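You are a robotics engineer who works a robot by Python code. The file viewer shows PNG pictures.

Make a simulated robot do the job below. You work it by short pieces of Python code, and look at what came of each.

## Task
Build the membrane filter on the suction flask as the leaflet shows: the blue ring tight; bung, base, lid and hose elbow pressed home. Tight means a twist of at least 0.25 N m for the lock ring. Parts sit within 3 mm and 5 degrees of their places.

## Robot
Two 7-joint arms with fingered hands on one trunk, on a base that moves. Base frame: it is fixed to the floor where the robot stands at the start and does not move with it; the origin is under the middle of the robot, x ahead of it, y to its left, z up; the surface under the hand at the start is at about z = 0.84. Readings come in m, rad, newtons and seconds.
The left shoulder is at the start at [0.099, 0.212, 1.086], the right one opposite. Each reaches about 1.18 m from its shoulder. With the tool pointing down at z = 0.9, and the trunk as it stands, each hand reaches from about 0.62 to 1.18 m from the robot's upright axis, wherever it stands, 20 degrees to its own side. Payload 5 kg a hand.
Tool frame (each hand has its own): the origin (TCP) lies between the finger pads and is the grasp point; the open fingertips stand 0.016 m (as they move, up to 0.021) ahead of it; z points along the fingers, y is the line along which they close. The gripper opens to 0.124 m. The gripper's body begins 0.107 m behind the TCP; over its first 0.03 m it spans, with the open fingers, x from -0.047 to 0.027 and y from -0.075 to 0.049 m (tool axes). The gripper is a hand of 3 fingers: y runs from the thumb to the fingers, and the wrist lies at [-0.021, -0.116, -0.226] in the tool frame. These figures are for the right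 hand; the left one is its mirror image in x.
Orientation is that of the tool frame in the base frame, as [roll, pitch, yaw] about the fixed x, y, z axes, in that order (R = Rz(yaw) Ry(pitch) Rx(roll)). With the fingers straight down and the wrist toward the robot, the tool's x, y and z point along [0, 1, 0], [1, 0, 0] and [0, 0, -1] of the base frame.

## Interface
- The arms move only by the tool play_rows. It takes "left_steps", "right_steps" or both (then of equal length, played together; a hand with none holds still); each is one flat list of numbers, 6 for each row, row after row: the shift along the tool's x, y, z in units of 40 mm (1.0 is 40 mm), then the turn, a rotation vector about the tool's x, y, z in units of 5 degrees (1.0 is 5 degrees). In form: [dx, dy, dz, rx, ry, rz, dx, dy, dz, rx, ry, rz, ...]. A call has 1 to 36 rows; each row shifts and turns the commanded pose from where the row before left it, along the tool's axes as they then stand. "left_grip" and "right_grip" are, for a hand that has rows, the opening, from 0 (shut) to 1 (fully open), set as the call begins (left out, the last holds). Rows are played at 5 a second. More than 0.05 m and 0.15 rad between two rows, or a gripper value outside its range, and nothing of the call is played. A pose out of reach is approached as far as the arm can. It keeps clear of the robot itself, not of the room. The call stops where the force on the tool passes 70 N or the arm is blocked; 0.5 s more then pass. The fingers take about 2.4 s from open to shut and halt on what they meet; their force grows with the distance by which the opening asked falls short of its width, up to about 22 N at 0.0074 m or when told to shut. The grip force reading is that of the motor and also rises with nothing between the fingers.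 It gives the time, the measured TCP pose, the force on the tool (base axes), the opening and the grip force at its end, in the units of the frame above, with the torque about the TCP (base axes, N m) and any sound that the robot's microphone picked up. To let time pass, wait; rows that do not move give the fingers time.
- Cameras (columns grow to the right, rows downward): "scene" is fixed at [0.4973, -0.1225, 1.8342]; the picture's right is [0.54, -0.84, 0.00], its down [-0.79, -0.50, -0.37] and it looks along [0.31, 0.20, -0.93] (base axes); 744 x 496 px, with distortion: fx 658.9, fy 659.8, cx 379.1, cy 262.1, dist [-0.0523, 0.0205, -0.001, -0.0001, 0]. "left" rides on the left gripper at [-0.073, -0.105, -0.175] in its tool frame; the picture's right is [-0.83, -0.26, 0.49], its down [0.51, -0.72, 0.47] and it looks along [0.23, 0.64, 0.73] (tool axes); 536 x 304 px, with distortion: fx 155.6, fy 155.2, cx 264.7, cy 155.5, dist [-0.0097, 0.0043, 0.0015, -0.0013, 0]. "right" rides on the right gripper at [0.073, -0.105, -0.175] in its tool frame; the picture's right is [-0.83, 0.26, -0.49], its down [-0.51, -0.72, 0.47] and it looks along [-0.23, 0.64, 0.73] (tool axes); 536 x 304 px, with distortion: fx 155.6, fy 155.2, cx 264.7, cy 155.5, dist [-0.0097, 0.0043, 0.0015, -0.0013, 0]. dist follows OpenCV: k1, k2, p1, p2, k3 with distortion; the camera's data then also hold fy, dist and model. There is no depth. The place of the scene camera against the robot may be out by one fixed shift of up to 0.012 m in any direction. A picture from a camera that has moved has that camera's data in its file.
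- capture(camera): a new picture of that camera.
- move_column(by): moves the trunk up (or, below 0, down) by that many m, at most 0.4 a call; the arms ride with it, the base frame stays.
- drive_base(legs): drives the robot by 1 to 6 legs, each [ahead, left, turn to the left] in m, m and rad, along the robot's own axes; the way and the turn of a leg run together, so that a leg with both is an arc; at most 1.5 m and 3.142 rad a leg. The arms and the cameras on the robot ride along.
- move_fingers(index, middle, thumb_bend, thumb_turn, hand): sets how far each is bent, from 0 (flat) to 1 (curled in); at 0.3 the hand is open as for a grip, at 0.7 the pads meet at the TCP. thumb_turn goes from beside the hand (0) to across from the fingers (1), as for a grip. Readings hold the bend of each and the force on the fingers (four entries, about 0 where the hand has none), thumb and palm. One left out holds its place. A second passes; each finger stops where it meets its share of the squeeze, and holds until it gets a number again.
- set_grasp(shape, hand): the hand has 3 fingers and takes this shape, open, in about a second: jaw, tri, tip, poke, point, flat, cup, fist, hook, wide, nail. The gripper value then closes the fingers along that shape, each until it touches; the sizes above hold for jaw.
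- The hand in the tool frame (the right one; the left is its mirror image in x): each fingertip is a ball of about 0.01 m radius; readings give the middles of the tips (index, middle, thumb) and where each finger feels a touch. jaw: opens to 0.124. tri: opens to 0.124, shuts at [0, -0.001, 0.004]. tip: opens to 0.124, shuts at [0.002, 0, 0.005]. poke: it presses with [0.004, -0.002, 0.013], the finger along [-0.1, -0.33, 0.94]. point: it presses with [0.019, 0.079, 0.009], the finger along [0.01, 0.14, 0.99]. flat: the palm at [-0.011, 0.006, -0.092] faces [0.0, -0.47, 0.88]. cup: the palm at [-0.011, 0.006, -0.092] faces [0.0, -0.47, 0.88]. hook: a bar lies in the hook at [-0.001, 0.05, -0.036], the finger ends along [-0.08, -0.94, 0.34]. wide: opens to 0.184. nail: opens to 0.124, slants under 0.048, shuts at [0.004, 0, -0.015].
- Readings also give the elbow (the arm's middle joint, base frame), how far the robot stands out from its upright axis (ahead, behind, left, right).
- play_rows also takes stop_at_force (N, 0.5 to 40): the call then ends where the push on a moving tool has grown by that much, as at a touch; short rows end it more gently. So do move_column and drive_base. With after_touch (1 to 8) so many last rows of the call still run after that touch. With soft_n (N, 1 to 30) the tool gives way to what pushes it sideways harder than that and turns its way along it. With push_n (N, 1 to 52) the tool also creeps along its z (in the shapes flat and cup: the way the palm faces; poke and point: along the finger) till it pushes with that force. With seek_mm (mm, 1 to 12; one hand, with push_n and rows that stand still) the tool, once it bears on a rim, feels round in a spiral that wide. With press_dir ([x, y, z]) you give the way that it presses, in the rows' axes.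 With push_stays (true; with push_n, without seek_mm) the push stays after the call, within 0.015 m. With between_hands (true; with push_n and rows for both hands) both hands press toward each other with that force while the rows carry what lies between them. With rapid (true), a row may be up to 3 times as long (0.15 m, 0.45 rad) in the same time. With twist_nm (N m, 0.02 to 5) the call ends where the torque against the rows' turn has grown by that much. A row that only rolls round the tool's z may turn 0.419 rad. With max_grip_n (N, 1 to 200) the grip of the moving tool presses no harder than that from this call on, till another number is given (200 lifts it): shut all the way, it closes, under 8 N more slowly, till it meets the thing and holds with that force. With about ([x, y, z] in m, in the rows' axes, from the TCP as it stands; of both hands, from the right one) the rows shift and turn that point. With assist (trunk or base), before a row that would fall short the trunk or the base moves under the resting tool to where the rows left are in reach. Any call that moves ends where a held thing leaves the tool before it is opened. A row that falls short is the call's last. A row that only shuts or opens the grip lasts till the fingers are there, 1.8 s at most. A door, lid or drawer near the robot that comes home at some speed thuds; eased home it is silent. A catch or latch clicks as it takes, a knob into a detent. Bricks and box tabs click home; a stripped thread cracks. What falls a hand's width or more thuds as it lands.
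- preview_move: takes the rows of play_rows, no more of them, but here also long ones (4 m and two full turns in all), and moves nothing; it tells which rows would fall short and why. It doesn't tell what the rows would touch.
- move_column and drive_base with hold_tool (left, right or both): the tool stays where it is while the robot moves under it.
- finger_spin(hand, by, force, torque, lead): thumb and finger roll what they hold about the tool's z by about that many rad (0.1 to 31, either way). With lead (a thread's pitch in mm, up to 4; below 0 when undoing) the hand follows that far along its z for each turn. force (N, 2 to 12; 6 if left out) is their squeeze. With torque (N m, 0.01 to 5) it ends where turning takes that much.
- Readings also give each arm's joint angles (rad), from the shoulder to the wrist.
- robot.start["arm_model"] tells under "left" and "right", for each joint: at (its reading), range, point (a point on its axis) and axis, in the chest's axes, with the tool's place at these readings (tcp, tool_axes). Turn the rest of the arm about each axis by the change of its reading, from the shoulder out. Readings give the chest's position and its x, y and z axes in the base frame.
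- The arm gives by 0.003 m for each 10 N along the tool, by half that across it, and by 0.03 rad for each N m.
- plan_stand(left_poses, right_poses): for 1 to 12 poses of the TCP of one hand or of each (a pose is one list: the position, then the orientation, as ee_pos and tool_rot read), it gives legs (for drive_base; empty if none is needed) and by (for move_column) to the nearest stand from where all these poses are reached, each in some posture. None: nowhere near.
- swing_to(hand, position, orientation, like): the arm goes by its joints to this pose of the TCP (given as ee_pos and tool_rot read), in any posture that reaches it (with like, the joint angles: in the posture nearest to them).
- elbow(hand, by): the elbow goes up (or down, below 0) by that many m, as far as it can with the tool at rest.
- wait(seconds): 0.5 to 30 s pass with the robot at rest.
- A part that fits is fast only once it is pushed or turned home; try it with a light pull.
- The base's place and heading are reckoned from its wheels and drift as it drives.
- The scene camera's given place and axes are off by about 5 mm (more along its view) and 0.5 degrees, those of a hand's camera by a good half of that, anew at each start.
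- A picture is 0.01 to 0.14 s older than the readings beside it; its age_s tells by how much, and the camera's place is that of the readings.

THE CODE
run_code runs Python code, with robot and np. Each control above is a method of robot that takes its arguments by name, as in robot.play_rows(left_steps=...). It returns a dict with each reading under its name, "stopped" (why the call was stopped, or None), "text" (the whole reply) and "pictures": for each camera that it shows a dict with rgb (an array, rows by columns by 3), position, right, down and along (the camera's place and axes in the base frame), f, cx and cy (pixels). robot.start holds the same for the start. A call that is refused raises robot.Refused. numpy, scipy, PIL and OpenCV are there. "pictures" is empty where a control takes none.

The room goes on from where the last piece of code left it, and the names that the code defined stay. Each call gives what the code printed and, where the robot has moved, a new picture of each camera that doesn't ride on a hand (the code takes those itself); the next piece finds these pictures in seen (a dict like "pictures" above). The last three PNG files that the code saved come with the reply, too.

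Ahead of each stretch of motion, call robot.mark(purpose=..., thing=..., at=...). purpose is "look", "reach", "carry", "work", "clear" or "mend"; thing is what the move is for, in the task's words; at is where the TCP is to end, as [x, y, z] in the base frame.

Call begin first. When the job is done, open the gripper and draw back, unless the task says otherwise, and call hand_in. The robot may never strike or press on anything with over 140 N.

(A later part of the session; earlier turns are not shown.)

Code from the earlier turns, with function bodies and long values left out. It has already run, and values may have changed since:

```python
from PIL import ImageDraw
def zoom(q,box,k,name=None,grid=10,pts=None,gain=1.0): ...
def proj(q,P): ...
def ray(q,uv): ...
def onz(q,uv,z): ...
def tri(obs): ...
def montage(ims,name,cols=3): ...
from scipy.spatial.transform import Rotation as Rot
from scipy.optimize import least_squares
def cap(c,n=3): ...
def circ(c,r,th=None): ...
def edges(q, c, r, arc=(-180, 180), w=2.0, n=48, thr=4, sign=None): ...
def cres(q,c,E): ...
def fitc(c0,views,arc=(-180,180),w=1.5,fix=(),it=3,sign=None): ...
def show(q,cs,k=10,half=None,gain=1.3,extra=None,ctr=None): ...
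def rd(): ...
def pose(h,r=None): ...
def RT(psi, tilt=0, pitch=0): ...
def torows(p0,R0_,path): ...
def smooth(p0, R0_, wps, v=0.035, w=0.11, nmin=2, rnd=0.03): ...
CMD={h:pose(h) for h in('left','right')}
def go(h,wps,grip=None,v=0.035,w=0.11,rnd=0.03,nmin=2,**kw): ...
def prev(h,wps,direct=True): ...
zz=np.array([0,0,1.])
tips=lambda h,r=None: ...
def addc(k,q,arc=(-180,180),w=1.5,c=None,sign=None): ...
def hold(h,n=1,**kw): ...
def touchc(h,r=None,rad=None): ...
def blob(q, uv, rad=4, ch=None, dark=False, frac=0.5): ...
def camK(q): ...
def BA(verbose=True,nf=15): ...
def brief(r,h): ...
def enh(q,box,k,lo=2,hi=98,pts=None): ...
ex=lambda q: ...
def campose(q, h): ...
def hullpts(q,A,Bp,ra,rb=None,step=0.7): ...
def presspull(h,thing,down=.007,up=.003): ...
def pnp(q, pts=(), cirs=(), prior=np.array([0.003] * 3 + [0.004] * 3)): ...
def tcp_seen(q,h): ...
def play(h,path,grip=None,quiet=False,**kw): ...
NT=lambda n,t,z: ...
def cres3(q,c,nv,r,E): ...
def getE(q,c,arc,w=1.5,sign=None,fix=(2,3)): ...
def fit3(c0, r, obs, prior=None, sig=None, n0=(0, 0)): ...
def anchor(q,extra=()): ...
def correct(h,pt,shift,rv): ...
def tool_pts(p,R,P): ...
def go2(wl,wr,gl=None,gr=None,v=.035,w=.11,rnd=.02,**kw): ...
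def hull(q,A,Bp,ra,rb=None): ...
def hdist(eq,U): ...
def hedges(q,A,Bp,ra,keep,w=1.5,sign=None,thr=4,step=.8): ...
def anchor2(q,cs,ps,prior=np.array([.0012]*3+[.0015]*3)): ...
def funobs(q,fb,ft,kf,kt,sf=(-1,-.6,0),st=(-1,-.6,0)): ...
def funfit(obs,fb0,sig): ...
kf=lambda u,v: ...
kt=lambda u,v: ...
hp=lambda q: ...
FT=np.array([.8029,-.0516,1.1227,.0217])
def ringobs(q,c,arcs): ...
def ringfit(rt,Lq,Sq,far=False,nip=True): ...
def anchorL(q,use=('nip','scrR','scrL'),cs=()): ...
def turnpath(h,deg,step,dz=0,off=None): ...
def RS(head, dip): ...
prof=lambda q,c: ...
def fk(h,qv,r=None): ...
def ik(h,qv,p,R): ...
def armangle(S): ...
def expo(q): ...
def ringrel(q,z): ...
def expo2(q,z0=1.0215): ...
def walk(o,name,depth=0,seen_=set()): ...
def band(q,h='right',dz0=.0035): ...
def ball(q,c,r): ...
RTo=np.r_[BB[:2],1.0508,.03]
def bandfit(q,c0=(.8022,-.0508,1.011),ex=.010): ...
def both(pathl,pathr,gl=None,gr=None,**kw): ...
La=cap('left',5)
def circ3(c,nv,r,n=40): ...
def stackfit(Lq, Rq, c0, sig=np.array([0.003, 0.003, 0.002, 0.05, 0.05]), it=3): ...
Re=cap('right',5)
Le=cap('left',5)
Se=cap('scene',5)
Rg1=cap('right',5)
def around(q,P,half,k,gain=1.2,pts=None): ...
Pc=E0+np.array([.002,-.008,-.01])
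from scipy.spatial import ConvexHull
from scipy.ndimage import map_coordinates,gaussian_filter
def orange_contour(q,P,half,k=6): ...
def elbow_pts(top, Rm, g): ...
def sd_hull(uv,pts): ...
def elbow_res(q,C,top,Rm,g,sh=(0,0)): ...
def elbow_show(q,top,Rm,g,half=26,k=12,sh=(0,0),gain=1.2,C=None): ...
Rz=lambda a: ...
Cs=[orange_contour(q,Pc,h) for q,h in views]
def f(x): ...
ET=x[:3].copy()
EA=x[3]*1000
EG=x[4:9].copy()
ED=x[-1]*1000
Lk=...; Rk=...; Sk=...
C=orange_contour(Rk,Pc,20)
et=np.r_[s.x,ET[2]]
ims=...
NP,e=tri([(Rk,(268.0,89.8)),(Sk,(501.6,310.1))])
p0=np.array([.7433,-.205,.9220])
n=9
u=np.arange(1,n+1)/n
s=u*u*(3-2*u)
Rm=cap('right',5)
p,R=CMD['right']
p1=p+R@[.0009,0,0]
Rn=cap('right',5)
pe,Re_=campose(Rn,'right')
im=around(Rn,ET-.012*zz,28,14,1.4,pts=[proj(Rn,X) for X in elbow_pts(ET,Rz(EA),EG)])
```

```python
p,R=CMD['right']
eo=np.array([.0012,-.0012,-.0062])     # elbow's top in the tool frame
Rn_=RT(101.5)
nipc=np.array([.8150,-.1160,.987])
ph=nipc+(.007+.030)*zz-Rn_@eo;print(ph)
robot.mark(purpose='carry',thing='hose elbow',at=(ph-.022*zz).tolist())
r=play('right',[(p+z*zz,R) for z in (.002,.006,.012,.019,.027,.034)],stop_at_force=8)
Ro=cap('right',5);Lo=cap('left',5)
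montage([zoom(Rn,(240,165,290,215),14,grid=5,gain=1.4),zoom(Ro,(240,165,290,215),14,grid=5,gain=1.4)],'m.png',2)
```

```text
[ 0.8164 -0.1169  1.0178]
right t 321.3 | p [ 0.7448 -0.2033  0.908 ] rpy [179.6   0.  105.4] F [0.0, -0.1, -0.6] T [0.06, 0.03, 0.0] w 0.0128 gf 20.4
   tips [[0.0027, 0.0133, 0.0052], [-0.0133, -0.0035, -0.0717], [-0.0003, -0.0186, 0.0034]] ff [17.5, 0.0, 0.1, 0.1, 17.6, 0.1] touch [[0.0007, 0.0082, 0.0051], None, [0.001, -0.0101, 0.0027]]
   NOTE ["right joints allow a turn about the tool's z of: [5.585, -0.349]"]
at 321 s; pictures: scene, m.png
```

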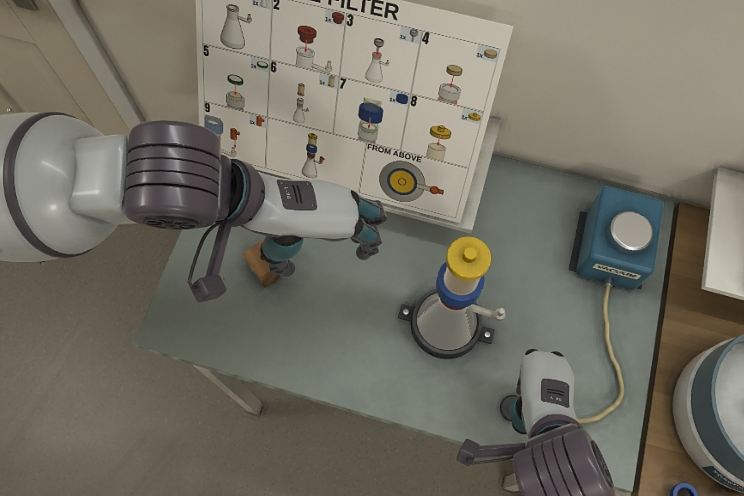

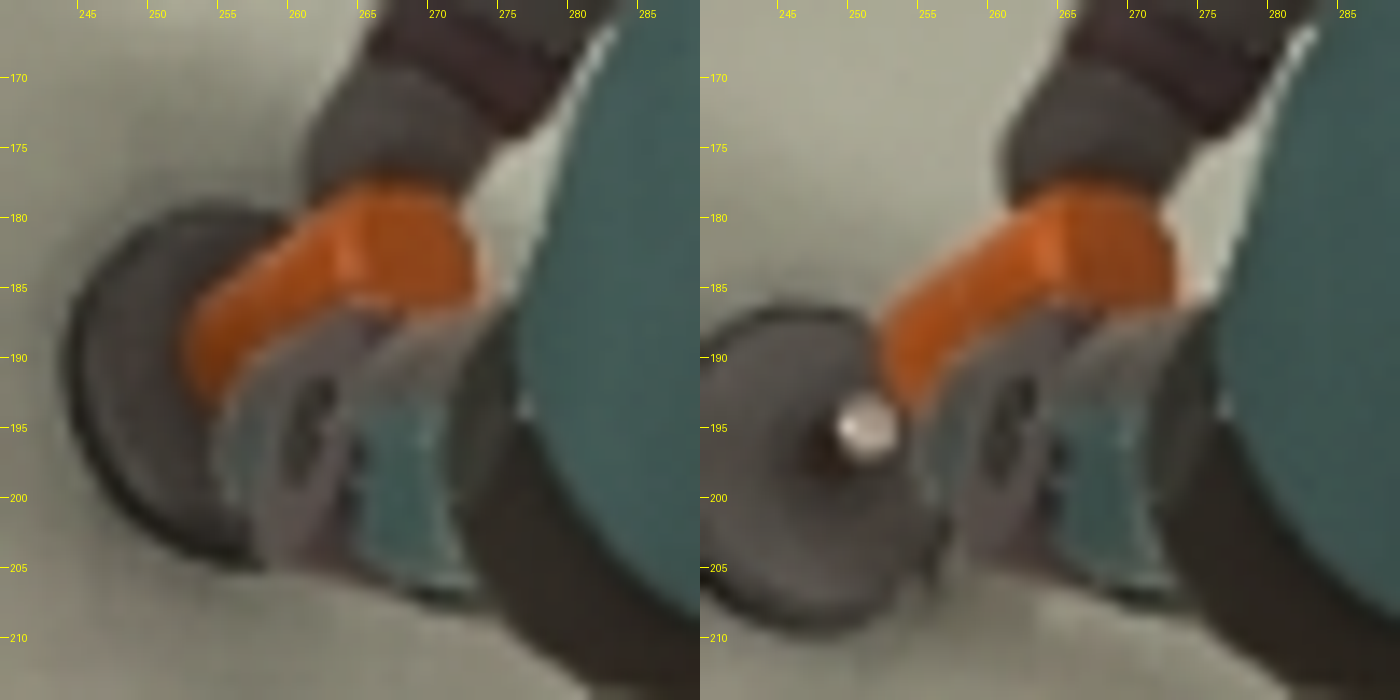

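```python
p,R=CMD['right']
ph=ph+.003*zz
w=[(np.array([.775,-.175,1.0]),RT(104)),(ph+np.array([0,-.008,.014]),Rn_),(ph,Rn_)]
prev('right',w)
r=go('right',w,v=.02,rnd=.012)
Rp_=cap('right',6);Lp_=cap('left',6);Sp_=cap('scene',5)
montage([zoom(Rp_,(235,165,285,215),14,grid=5,gain=1.4),zoom(Lp_,(270,75,330,135),12,grid=5,gain=1.6)],'m.png',2)
```

```text
every row is in reach
right fingertips at the last pose, as now bent (base frame): [[0.829, -0.112, 1.017], [0.814, -0.131, 1.093], [0.799, -0.121, 1.018]]
right t 324.1 | p [ 0.8147 -0.1194  1.0222] rpy [179.5   0.1 101. ] F [0.6, 1.0, -0.4] T [0.08, -0.02, -0.01] w 0.0128 gf 20.4
   tips [[0.0027, 0.0133, 0.0052], [-0.0133, -0.0035, -0.0717], [-0.0003, -0.0186, 0.0034]] ff [17.5, 0.0, 0.0, 0.0, 17.2, 0.0] touch [[0.002, 0.0089, 0.0047], None, [0.0027, -0.0099, 0.0024]]
   NOTE ["right joints allow a turn about the tool's z of: [5.061, -0.524]"]
at 325 s; pictures: scene, m.png
```

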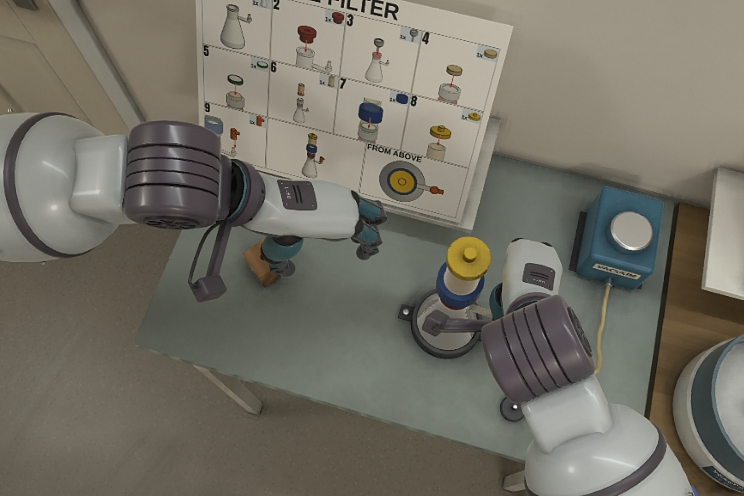

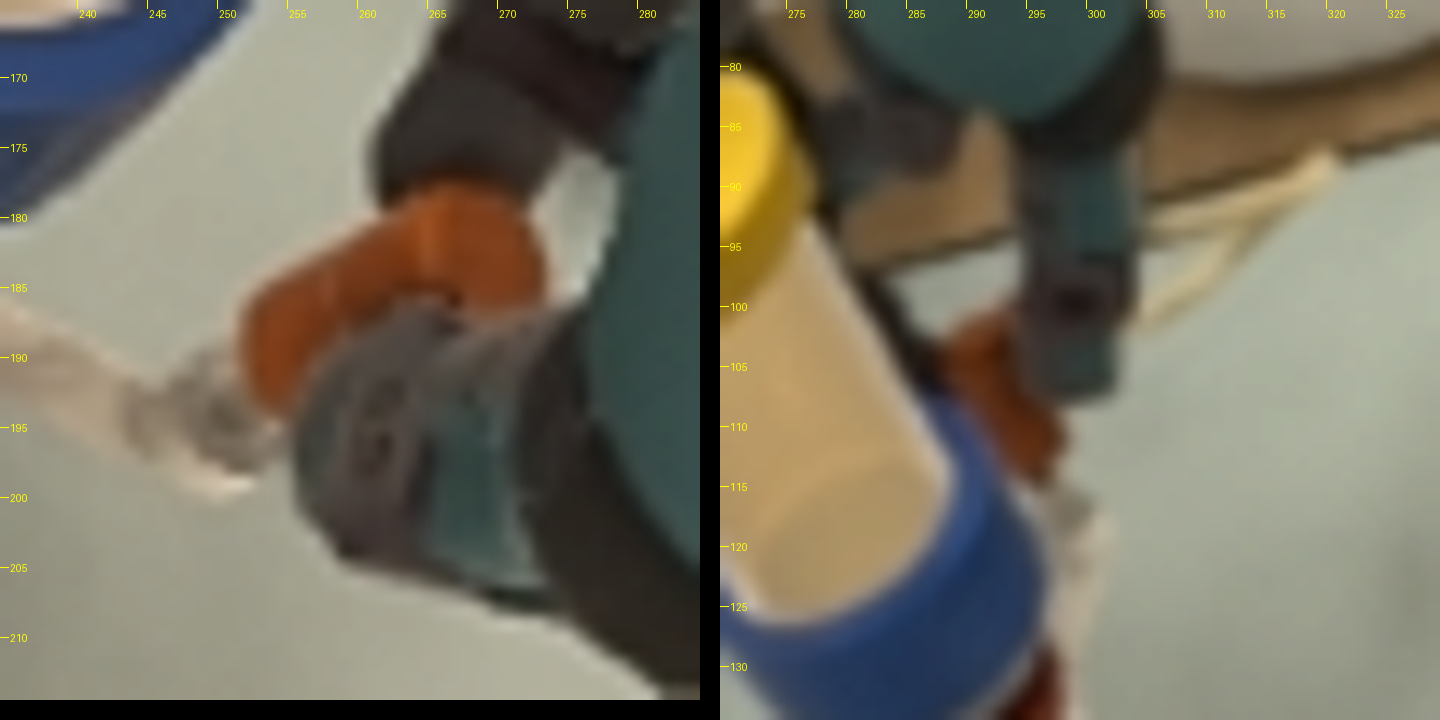

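```python
for q in (Rn,Ro,Rp_,Lp_):q['d']=np.zeros(6)
def inhand(q):
    pe,Re_=campose(q,'right');top=pe+Re_@eo
    C=orange_contour(q,top-.012*zz,22)
    # keep the outline that the thumb doesn't hide
    keep=((C[:,1]<184)|(C[:,0]<253.8))&~((C[:,0]>272)&(C[:,1]>181.5))&~((C[:,1]>192.3))
    C=C[keep]
    Rb_=Re_@np.diag([-1,1,-1.])    # x along the spout, z up
    piv=np.array([0,0,-.0105])
    def mod(x):
        Rm=Rb_@Rot.from_rotvec([x[3],x[4],0]).as_matrix();c=top+Rb_@piv+Re_@x[:3];return c-Rm@piv,Rm
    def f(x):
        t,Rm=mod(x);return np.r_[(sd_hull(proj(q,elbow_pts(t,Rm,EG)[0]),C)-x[5])/.2/np.sqrt(len(C)/20),x[:3]/.0007,x[3]/.04,x[4]/.2,(x[5]-.2)/.2]
    s=least_squares(f,np.zeros(6),loss='soft_l1',x_scale=[.001]*3+[.02]*2+[.3]);t,Rm=mod(s.x)
    bot=t-Rm[:,2]*EG[1]
    print(s.x[:3].round(4),np.degrees(s.x[3:5]).round(1),s.x[5].round(2),'bottom in tool',(Re_.T@(bot-pe)).round(4),np.degrees(np.sqrt(np.diag(np.linalg.inv(s.jac.T@s.jac)))[3:5]).round(1))
    return t,Rm,bot
for q in (Rn,Ro,Rp_): t,Rm,bot=inhand(q)
q=Rp_
c=np.array([.8017,-.0514,1.0508])
spec=[(0,.0221,(-75,75),(-1,-.7,.5)),(-.0298,.03,(-60,60),(1,.7,-.5)),(-.0616,.0229,(-50,50),(1,1,1))]
for w in (3,2):
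    Es=[edges(q,c+dz*zz,r_,a,w,sign=s,n=72) for dz,r_,a,s in spec]
    f=lambda x:np.concatenate([cres(q,np.r_[x+dz*zz,r_],E)/.25 for (dz,r_,a,s),E in zip(spec,Es) if len(E)]+[(x-[.8017,-.0514,1.0508])/[.003,.003,.0015]])
    s=least_squares(f,c,loss='soft_l1',x_scale=.001);c=s.x
print('ring in Rp',c,np.sqrt(np.mean(s.fun**2)));dq=c-[.8017,-.0514,1.0508]
nq=nipc+dq;print('nipple',nq,'elbow bottom',bot,'diff',nq-bot)
cs=[np.r_[nq,.004],np.r_[nq-.0145*zz,.0085],np.r_[nq-.0145*zz,.004]]
im1=around(q,nq,14,28,1.5,pts=[proj(q,circ(c_[:3],c_[3])) for c_ in cs]+[proj(q,circ3(bot,Rm[:,2],.009))])
im2=show(q,[np.r_[c+dz*zz,r_] for dz,r_,a,s in spec],k=8,half=50)
montage([im1,im2,around(q,nq,14,28,1.5),around(Lp_,nipc+.012*zz,14,28,1.8,pts=[proj(Lp_,circ(nipc,.004)),proj(Lp_,circ(nipc-.0145*zz,.0085)),proj(Lp_,circ3(bot-dq,Rm[:,2],.009))])],'m.png',2)
```

```text
[-0.0008  0.0006 -0.0008] [-6.2  1.4] 0.08 bottom in tool [ 0.0009 -0.0027  0.0231] [2.1 1.2]
[-0.0005  0.0004 -0.0005] [-7.1  0.5] 0.1 bottom in tool [ 0.0009 -0.0032  0.0234] [2.5 1.2]
[-0.0005  0.0008 -0.0007] [-10.8   5.3] -0.14 bottom in tool [ 0.0025 -0.0041  0.0229] [3.8 1.9]
ring in Rp [ 0.8022 -0.0518  1.0499] 2.515463664806222
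nipple [ 0.8155 -0.1164  0.9861] elbow bottom [ 0.8106 -0.1164  0.9979] diff [ 0.0049 -0.     -0.0118]
at 325 s; pictures: m.png
```

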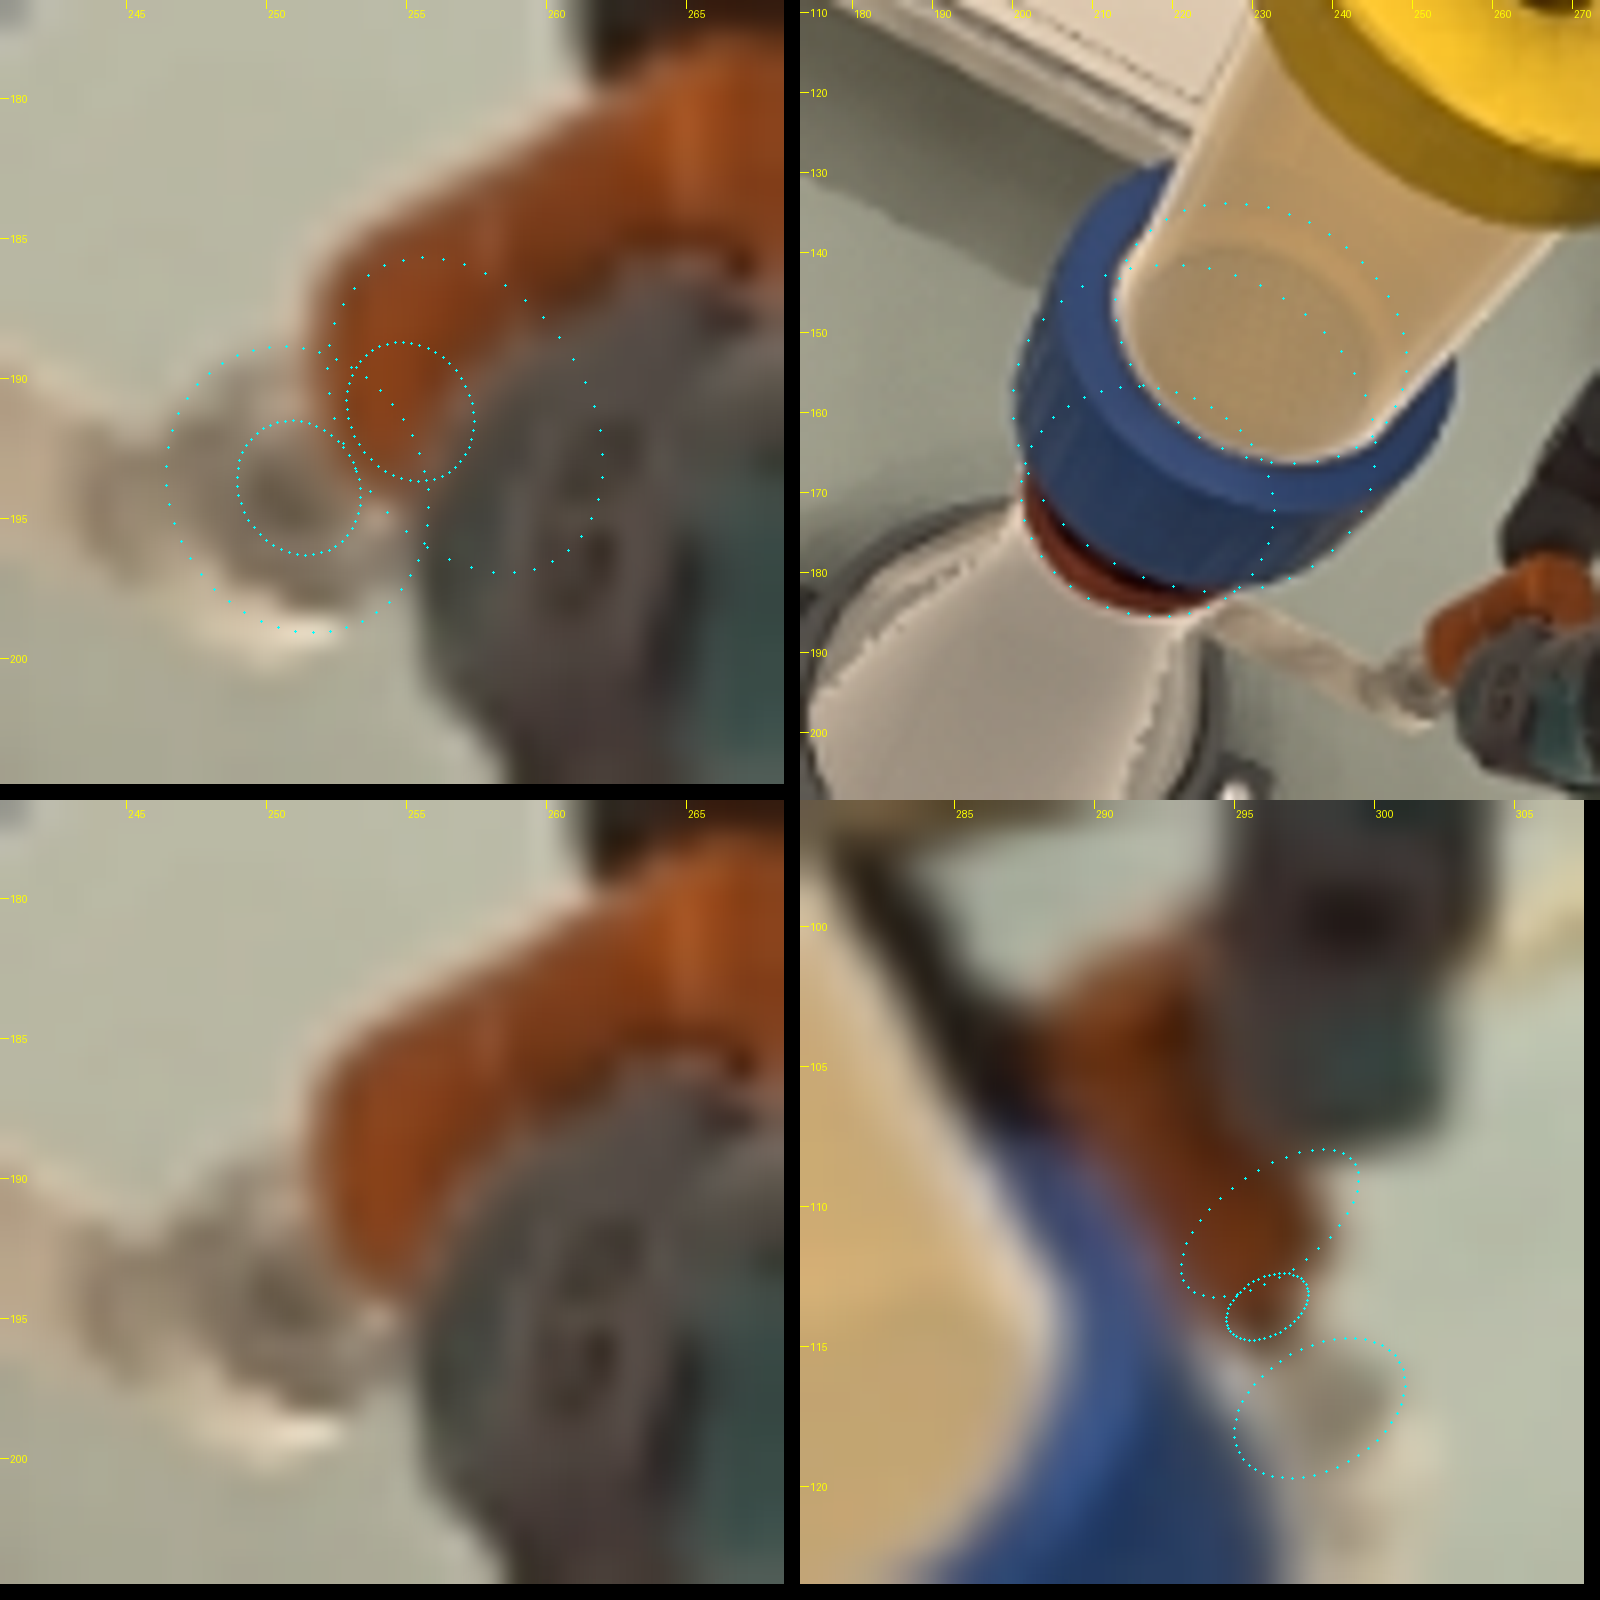

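```python
def oedges(q,uvhull,w=2.5,step=.8,thr=6):
    # strongest fall of red minus green across the model's outline
    a=q['rgb'].astype(float);I=gaussian_filter(a[...,0]-a[...,1],.4)
    H=uvhull[ConvexHull(uvhull).vertices];H=np.r_[H,H[:1]];L=np.r_[0,np.cumsum(np.linalg.norm(np.diff(H,axis=0),axis=1))]
    s=np.arange(0,L[-1],step);f=lambda s:np.c_[np.interp(s%L[-1],L,H[:,0]),np.interp(s%L[-1],L,H[:,1])]
    P=f(s);T=f(s+.5)-f(s-.5);T/=np.linalg.norm(T,axis=1,keepdims=True);N=np.c_[T[:,1],-T[:,0]];N*=np.sign(((P-H.mean(0))*N).sum(1))[:,None]
    d=np.arange(-w-1,w+1.01,.1);X=P[:,None]+N[:,None]*d[None,:,None]
    V=map_coordinates(I,[X[...,1],X[...,0]],order=3,mode='nearest');G=V[:,:-20]-V[:,20:];dd=d[10:-10][:G.shape[1]]
    out=[]
    for i in range(len(P)):
        j=G[i].argmax()
        if 0<j<G.shape[1]-1 and G[i,j]>thr and V[i,min(j+32,V.shape[1]-1)]<.45*V[i,max(j-4,0)]: out.append(P[i]+N[i]*dd[j])
    return np.array(out).reshape(-1,2)
def econt(q,top,Rm,g,sh=(0,0),w=2.5):
    B,S=[proj(q,X)+sh for X in elbow_pts(top,Rm,g)]
    a=oedges(q,B,w);b=oedges(q,S,w)
    a=a[sd_hull(S,a)>.8] if len(a) else a;b=b[sd_hull(B,b)>.8] if len(b) else b
    return np.r_[a,b]
views=[Se,Re,Rg1,La,Le,Rk,Lk,Rm,Rn];x=np.r_[ET,EA/1000,EG,np.zeros(2*len(views))];x[8]=.0115;x[6]=.0052
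for it in range(3):
    Cs=[econt(q,x[:3],Rz(x[3]*1000),x[4:9],x[9+2*i:11+2*i]*1000,2.) for i,q in enumerate(views)]
    Cs[-1]=Cs[-1][(Cs[-1][:,1]<184)|((Cs[-1][:,0]<253.8)&(Cs[-1][:,1]<192.3))]
    Cs[-2]=Cs[-2][(Cs[-2][:,1]<188)|(Cs[-2][:,0]<255)]
    def f(x):
        out=[[(x[2]-.880)/.0012]]
        for i,(q,C) in enumerate(zip(views,Cs)):
            sh=x[9+2*i:11+2*i]*1000;out+=[elbow_res(q,C,x[:3],Rz(x[3]*1000),x[4:9],sh)/.25/np.sqrt(len(C)/25),sh/(.15 if i==0 else .8)]
        return np.concatenate(out)
    s=least_squares(f,x,loss='soft_l1',x_scale=.001);x=s.x
print(x[:3],x[3]*1000,x[4:9],(x[9:]*1000).round(1),np.sqrt(np.diag(np.linalg.inv(s.jac.T@s.jac)))[:9].round(4),[len(C) for C in Cs])
ET2=x[:3].copy();EA=x[3]*1000;EG=x[4:9].copy();SHn=x[-2:]*1000
ims=[]
for i in (0,3,5,6,7,8):
    q=views[i];h=12 if q['cam']=='left' else 18
    ps=[proj(q,X)+x[9+2*i:11+2*i]*1000 for X in elbow_pts(ET2,Rz(EA),EG)];ps=[u[ConvexHull(u).vertices] for u in ps]
    im=around(q,Pc,h,600//(2*h),1.4,pts=ps);u,v=proj(q,Pc)[0];d=ImageDraw.Draw(im);k=600//(2*h)
    for a,b in Cs[i]:X=(a-int(u-h)+.5)*k;Y=(b-int(v-h)+.5)*k;d.ellipse([X-2,Y-2,X+2,Y+2],fill=(255,0,255))
    ims.append(im)
montage(ims,'m.png',3)
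```

```text
Traceback (most recent call last):
  File "code169", line 22, in <module>
    Cs=[econt(q,x[:3],Rz(x[3]*1000),x[4:9],x[9+2*i:11+2*i]*1000,2.) for i,q in enumerate(views)]
        ~~~~~^^^^^^^^^^^^^^^^^^^^^^^^^^^^^^^^^^^^^^^^^^^^^^^^^^^^^^
  File "code169", line 16, in econt
    B,S=[proj(q,X)+sh for X in elbow_pts(top,Rm,g)]
         ~~~~^^^^^
  File "code3", line 7, in proj
    K,Rc,C,D=camK(q)
             ~~~~^^^
  File "code17", line 4, in camK
    Rc=np.array([q['right'],q['down'],q['along']],float);U,_,Vt=np.linalg.svd(Rc);q['_R']=U@Vt
                 ~^^^^^^^^^
IndexError: only integers, slices (`:`), ellipsis (`...`), numpy.newaxis (`None`) and integer or boolean arrays are valid indices
at 325 s; pictures: none, as the robot has not moved
```

```python
views=[Se,Re,Rg1,La,Le,Rk,Lk,Rn];x=np.r_[ET,EA/1000,EG,np.zeros(2*len(views))];x[8]=.0115;x[6]=.0052
for it in range(3):
    Cs=[econt(q,x[:3],Rz(x[3]*1000),x[4:9],x[9+2*i:11+2*i]*1000,2.) for i,q in enumerate(views)]
    Cs[-1]=Cs[-1][(Cs[-1][:,1]<184)|((Cs[-1][:,0]<253.8)&(Cs[-1][:,1]<192.3))]
    def f(x):
        out=[[(x[2]-.880)/.0012]]
        for i,(q,C) in enumerate(zip(views,Cs)):
            sh=x[9+2*i:11+2*i]*1000;out+=[elbow_res(q,C,x[:3],Rz(x[3]*1000),x[4:9],sh)/.25/np.sqrt(len(C)/25),sh/(.15 if i==0 else .8)]
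        return np.concatenate(out)
    s=least_squares(f,x,loss='soft_l1',x_scale=.001);x=s.x
print(x[:3],x[3]*1000,x[4:9],(x[9:]*1000).round(1),np.sqrt(np.diag(np.linalg.inv(s.jac.T@s.jac)))[:9].round(4),[len(C) for C in Cs])
ET2=x[:3].copy();EA=x[3]*1000;EG=x[4:9].copy();SHn=x[-2:]*1000
ims=[]
for i in (0,2,3,5,6,7):
    q=views[i];h=12 if q['cam']=='left' else 20
    ps=[proj(q,X)+x[9+2*i:11+2*i]*1000 for X in elbow_pts(ET2,Rz(EA),EG)];ps=[u[ConvexHull(u).vertices] for u in ps]
    im=around(q,Pc,h,600//(2*h),1.4,pts=ps);u,v=proj(q,Pc)[0];d=ImageDraw.Draw(im);k=600//(2*h)
    for a,b in Cs[i]:X=(a-int(u-h)+.5)*k;Y=(b-int(v-h)+.5)*k;d.ellipse([X-2,Y-2,X+2,Y+2],fill=(255,0,255))
    ims.append(im)
montage(ims,'m.png',3)
```

```text
[ 0.7416 -0.2038  0.8812] -73.53373764556656 [0.0087 0.0321 0.0049 0.0175 0.0101] [-0.1 -0.1  0.2  1.1  0.8  0.3 -0.1  0.4 -0.2 -0.5  0.2 -0.   0.4  0.3  0.6 -0.4] [0.0003 0.0002 0.0008 0.0004 0.0001 0.0004 0.0001 0.0001 0.0005] [72, 97, 137, 42, 38, 70, 36, 36]
at 325 s; pictures: m.png
```

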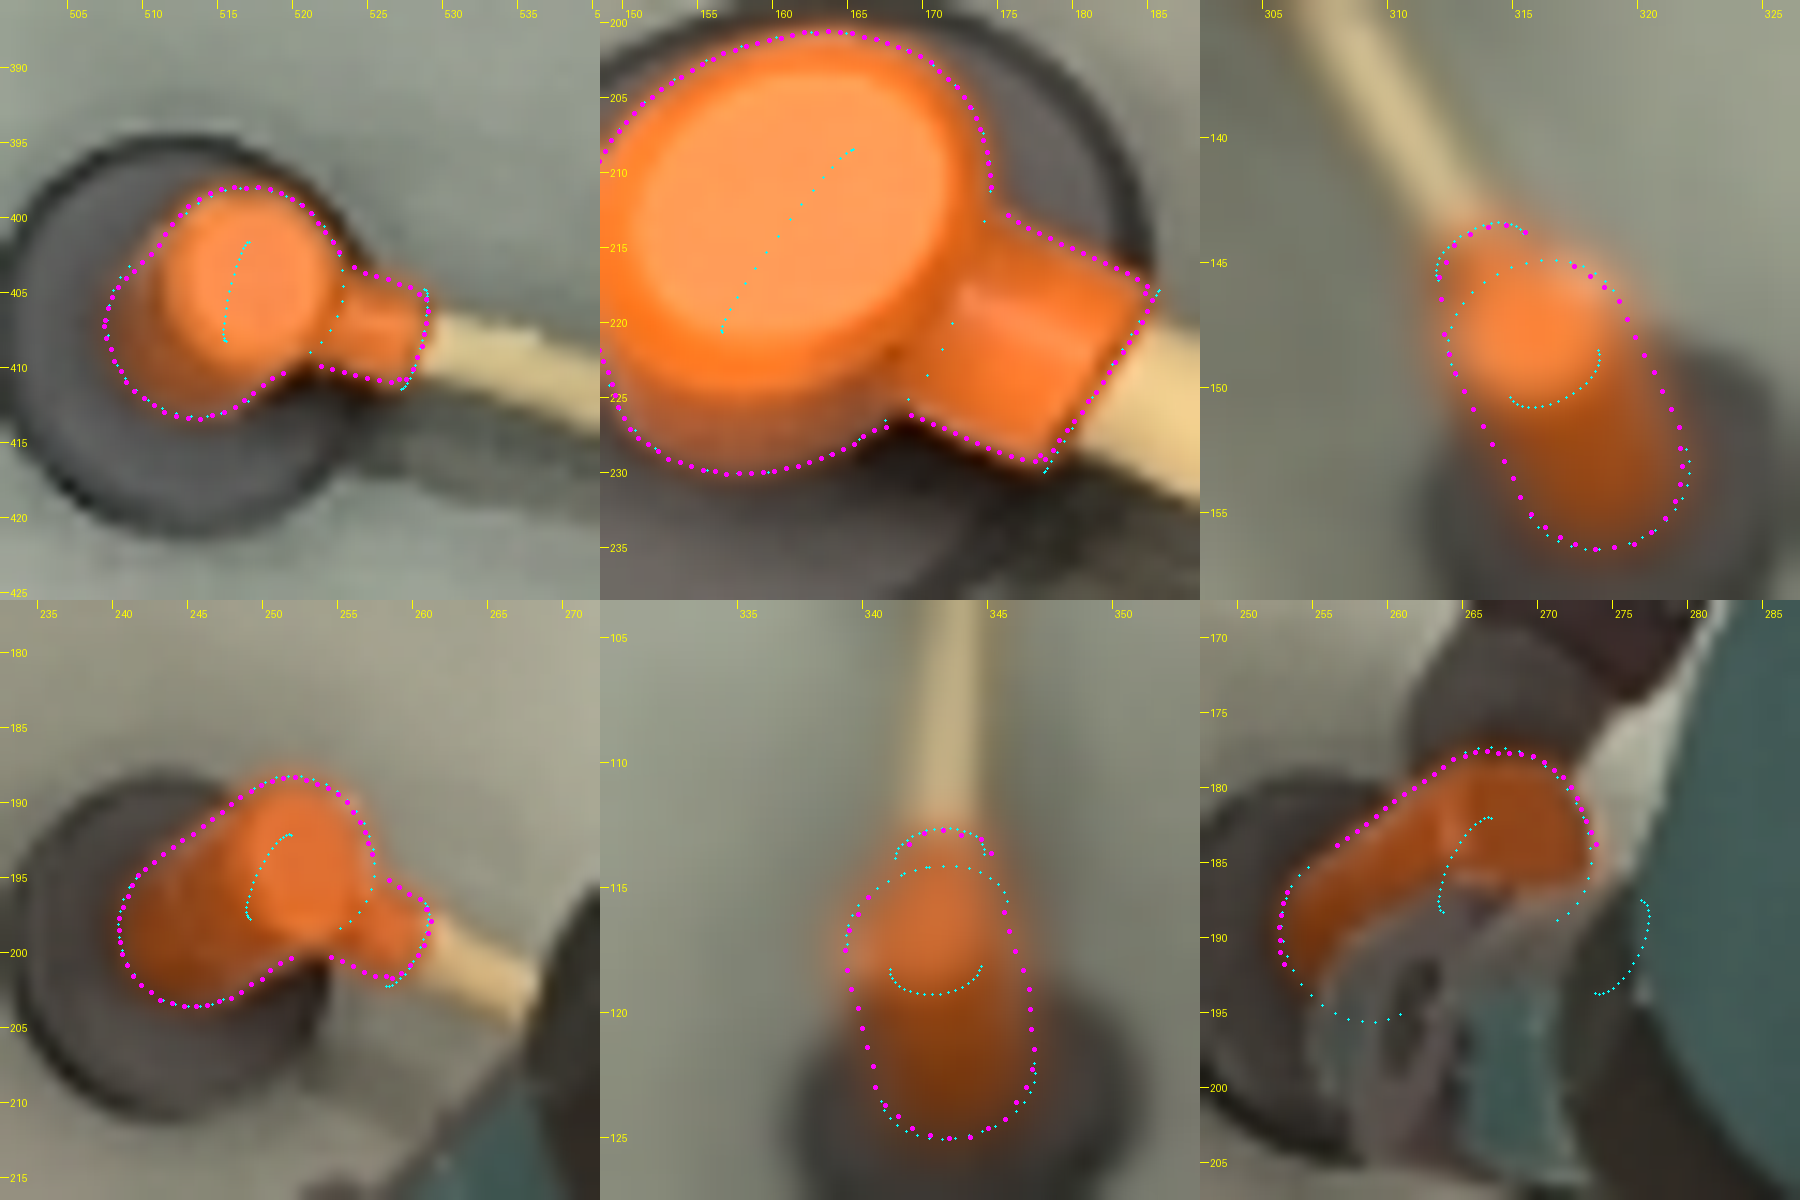

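```python
pe,Re_=campose(Rn,'right');print('top in tool (on peg)',Re_.T@(ET2-pe),SHn)
def inhand(q,eo0=np.array([.0005,-.0012,-.0072]),Lq=None,dq=np.zeros(3),sx=.06):
    pe,Re_=campose(q,'right');top=pe+Re_@eo0
    Rb_=Re_@np.diag([-1,1,-1.]);piv=np.array([0,0,-.011])
    def mod(x):
        M=Rb_@Rot.from_rotvec([x[3],x[4],0]).as_matrix();c=top+Rb_@piv+Re_@x[:3];return c-M@piv,M
    x=np.zeros(5)
    for it in range(3):
        t,M=mod(x);C=oedges(q,proj(q,elbow_pts(t,M,EG)[0]),2.)
        C=C[((C[:,1]<184)|((C[:,0]<253.8)&(C[:,1]<192.8)))&~((C[:,0]>272)&(C[:,1]>183))]
        if Lq is not None:
            CL=oedges(Lq,proj(Lq,elbow_pts(t-dq,M,EG)[0]),2.,step=.5,thr=4)
            CL=CL[((CL[:,1]>108.8)&(CL[:,0]>294.5))|((CL[:,1]<104)&(CL[:,0]<292)&(CL[:,0]>288.5))]
        def f(x):
            t,M=mod(x);o=[sd_hull(proj(q,elbow_pts(t,M,EG)[0]),C)/.2/np.sqrt(len(C)/20),x[:3]/.0008,[x[3]/sx,x[4]/.2]]
            if Lq is not None:o.append(elbow_res(Lq,CL,t-dq,M,EG)/.3/np.sqrt(len(CL)/6))
            return np.concatenate(o)
        s=least_squares(f,x,loss='soft_l1',x_scale=[.001]*3+[.02]*2);x=s.x
    t,M=mod(x);bot=t-M[:,2]*EG[1]
    print(x[:3].round(4),np.degrees(x[3:5]).round(1),'bottom in tool',(Re_.T@(bot-pe)).round(4),np.degrees(np.sqrt(np.diag(np.linalg.inv(s.jac.T@s.jac)))[3:5]).round(1),'rms',np.sqrt(np.mean(s.fun**2)).round(2))
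    return t,M,bot
for q in (Rn,Ro,Rp_): t,M,bot=inhand(q)
# anchor the left picture on the stack
LT=np.array([.8012,-.0526,1.127,.0256]);RT0=np.array([.8017,-.0514,1.0508])
Lp_['d']=np.zeros(6)
for it in range(2):
    cs=[(np.r_[LT[:2],1.1145,.0256],edges(Lp_,[*LT[:2],1.1145],.0256,(-85,85),w=2.5,sign=(0,.2,1))),(LT,edges(Lp_,LT[:3],.0256,(130,260),w=2.5,sign=(-1,-1,.3))),
        (np.r_[RT0,.0221],edges(Lp_,RT0,.0221,(-80,80),w=2.5,sign=(-1,-.7,.5))),(np.r_[RT0[:2],1.021,.03],edges(Lp_,[*RT0[:2],1.021],.03,(-80,80),w=2.5,sign=(1,.7,-.5)))]
    print(pnp(Lp_,[],cs,prior=np.array([.002]*3+[.002]*3))[0].round(4),[round(float(cres(Lp_,c_,E).std()),2) for c_,E in cs])
t,M,bot=inhand(Rp_,Lq=Lp_,dq=dq);print('axis',M[:,2],'nipple-bottom',nq-bot)
hp=lambda q,X:(lambda u:u[ConvexHull(u).vertices])(proj(q,X))
montage([around(Rp_,bot,15,26,1.5,pts=[hp(Rp_,elbow_pts(t,M,EG)[0]),proj(Rp_,circ(nq-.0145*zz,.0085)),proj(Rp_,circ(nq-.0145*zz,.004))]),
         around(Lp_,nipc+.015*zz,15,26,1.8,pts=[hp(Lp_,elbow_pts(t-dq,M,EG)[0]),proj(Lp_,circ(nipc-.0145*zz,.0085)),proj(Lp_,circ(nipc-.0145*zz,.004))])],'m.png',2)
```

```text
top in tool (on peg) [ 0.0017 -0.0013 -0.0072] [ 0.5949 -0.3678]
[ 0.0006  0.0006 -0.0005] [-1.4  1.3] bottom in tool [ 0.0015 -0.0011  0.0244] [1.1 0.7] rms 0.55
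[ 0.0007  0.0006 -0.0004] [-1.9  2. ] bottom in tool [ 0.0019 -0.0013  0.0245] [1.  0.6] rms 0.43
[ 0.0009  0.0006 -0.0002] [-2.2  5.5] bottom in tool [ 0.0035 -0.0014  0.0246] [0.9 0.7] rms 0.36
[ 0.0003 -0.001  -0.0008  0.0003  0.0003 -0.0007] [0.55, 0.55, 0.11, 0.22]
[ 0.0002 -0.001  -0.0007  0.0002 -0.0001 -0.0004] [0.53, 0.55, 0.1, 0.17]
[0.0007 0.001  0.0005] [-2.3  5.6] bottom in tool [ 0.0032 -0.001   0.0253] [0.9 0.6] rms 0.42
axis [ 0.0494 -0.0898  0.9947] nipple-bottom [ 0.002  -0.0014 -0.0095]
at 325 s; pictures: m.png
```

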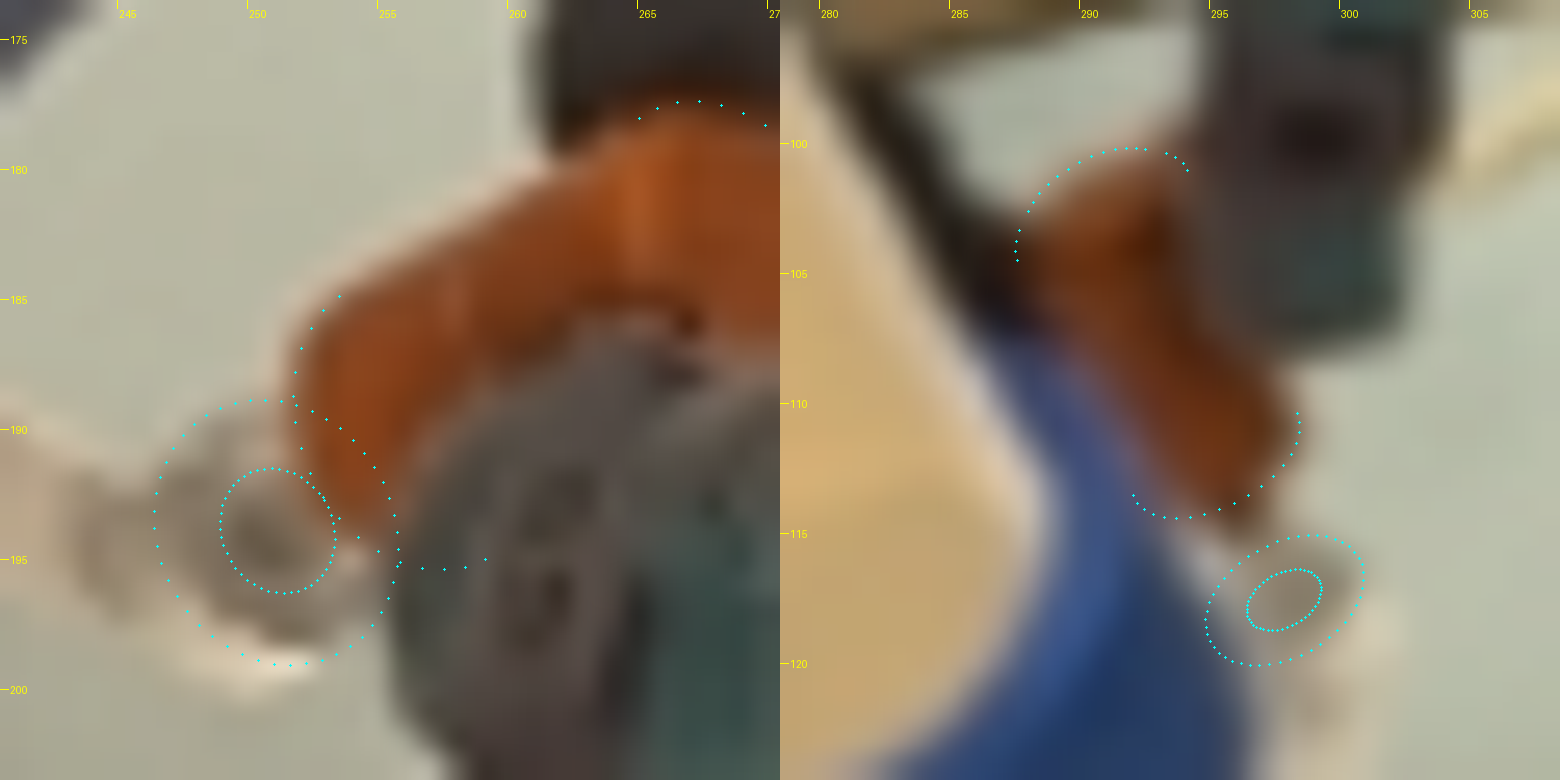

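```python
sp=t+M@np.array([[l,0,-.0101] for l in np.arange(0,.12,.01)])
montage([zoom(Lp_,(250,50,350,150),9,grid=10,gain=1.5,pts=[proj(Lp_,sp-dq)]),zoom(Sp_,(440,220,660,440),4,grid=20,gain=1.3,pts=[proj(Sp_,sp-dq)])],'m.png',2)
zoom(Rp_,(150,0,450,300),5,'r.png',grid=20,gain=1.3,pts=[proj(Rp_,sp)])
```

```text
Traceback (most recent call last):
  File "code172", line 2, in <module>
    sp=t+M@np.array([[l,0,-.0101] for l in np.arange(0,.12,.01)])
         ~^~~~~~~~~~~~~~~~~~~~~~~~~~~~~~~~~~~~~~~~~~~~~~~~~~~~~~~
ValueError: matmul: Input operand 1 has a mismatch in its core dimension 0, with gufunc signature (n?,k),(k,m?)->(n?,m?) (size 12 is different from 3)
at 325 s; pictures: none, as the robot has not moved
```

```python
sp=t+np.array([[l,0,-.0101] for l in np.arange(0,.12,.01)])@M.T
montage([zoom(Lp_,(250,50,350,150),9,grid=10,gain=1.5,pts=[proj(Lp_,sp-dq)]),zoom(Sp_,(440,220,660,440),4,grid=20,gain=1.3,pts=[proj(Sp_,sp-dq)])],'m.png',2)
zoom(Rp_,(150,0,450,300),5,'r.png',grid=20,gain=1.3,pts=[proj(Rp_,sp)])
```

```text
at 325 s; pictures: m.png, r.png
```

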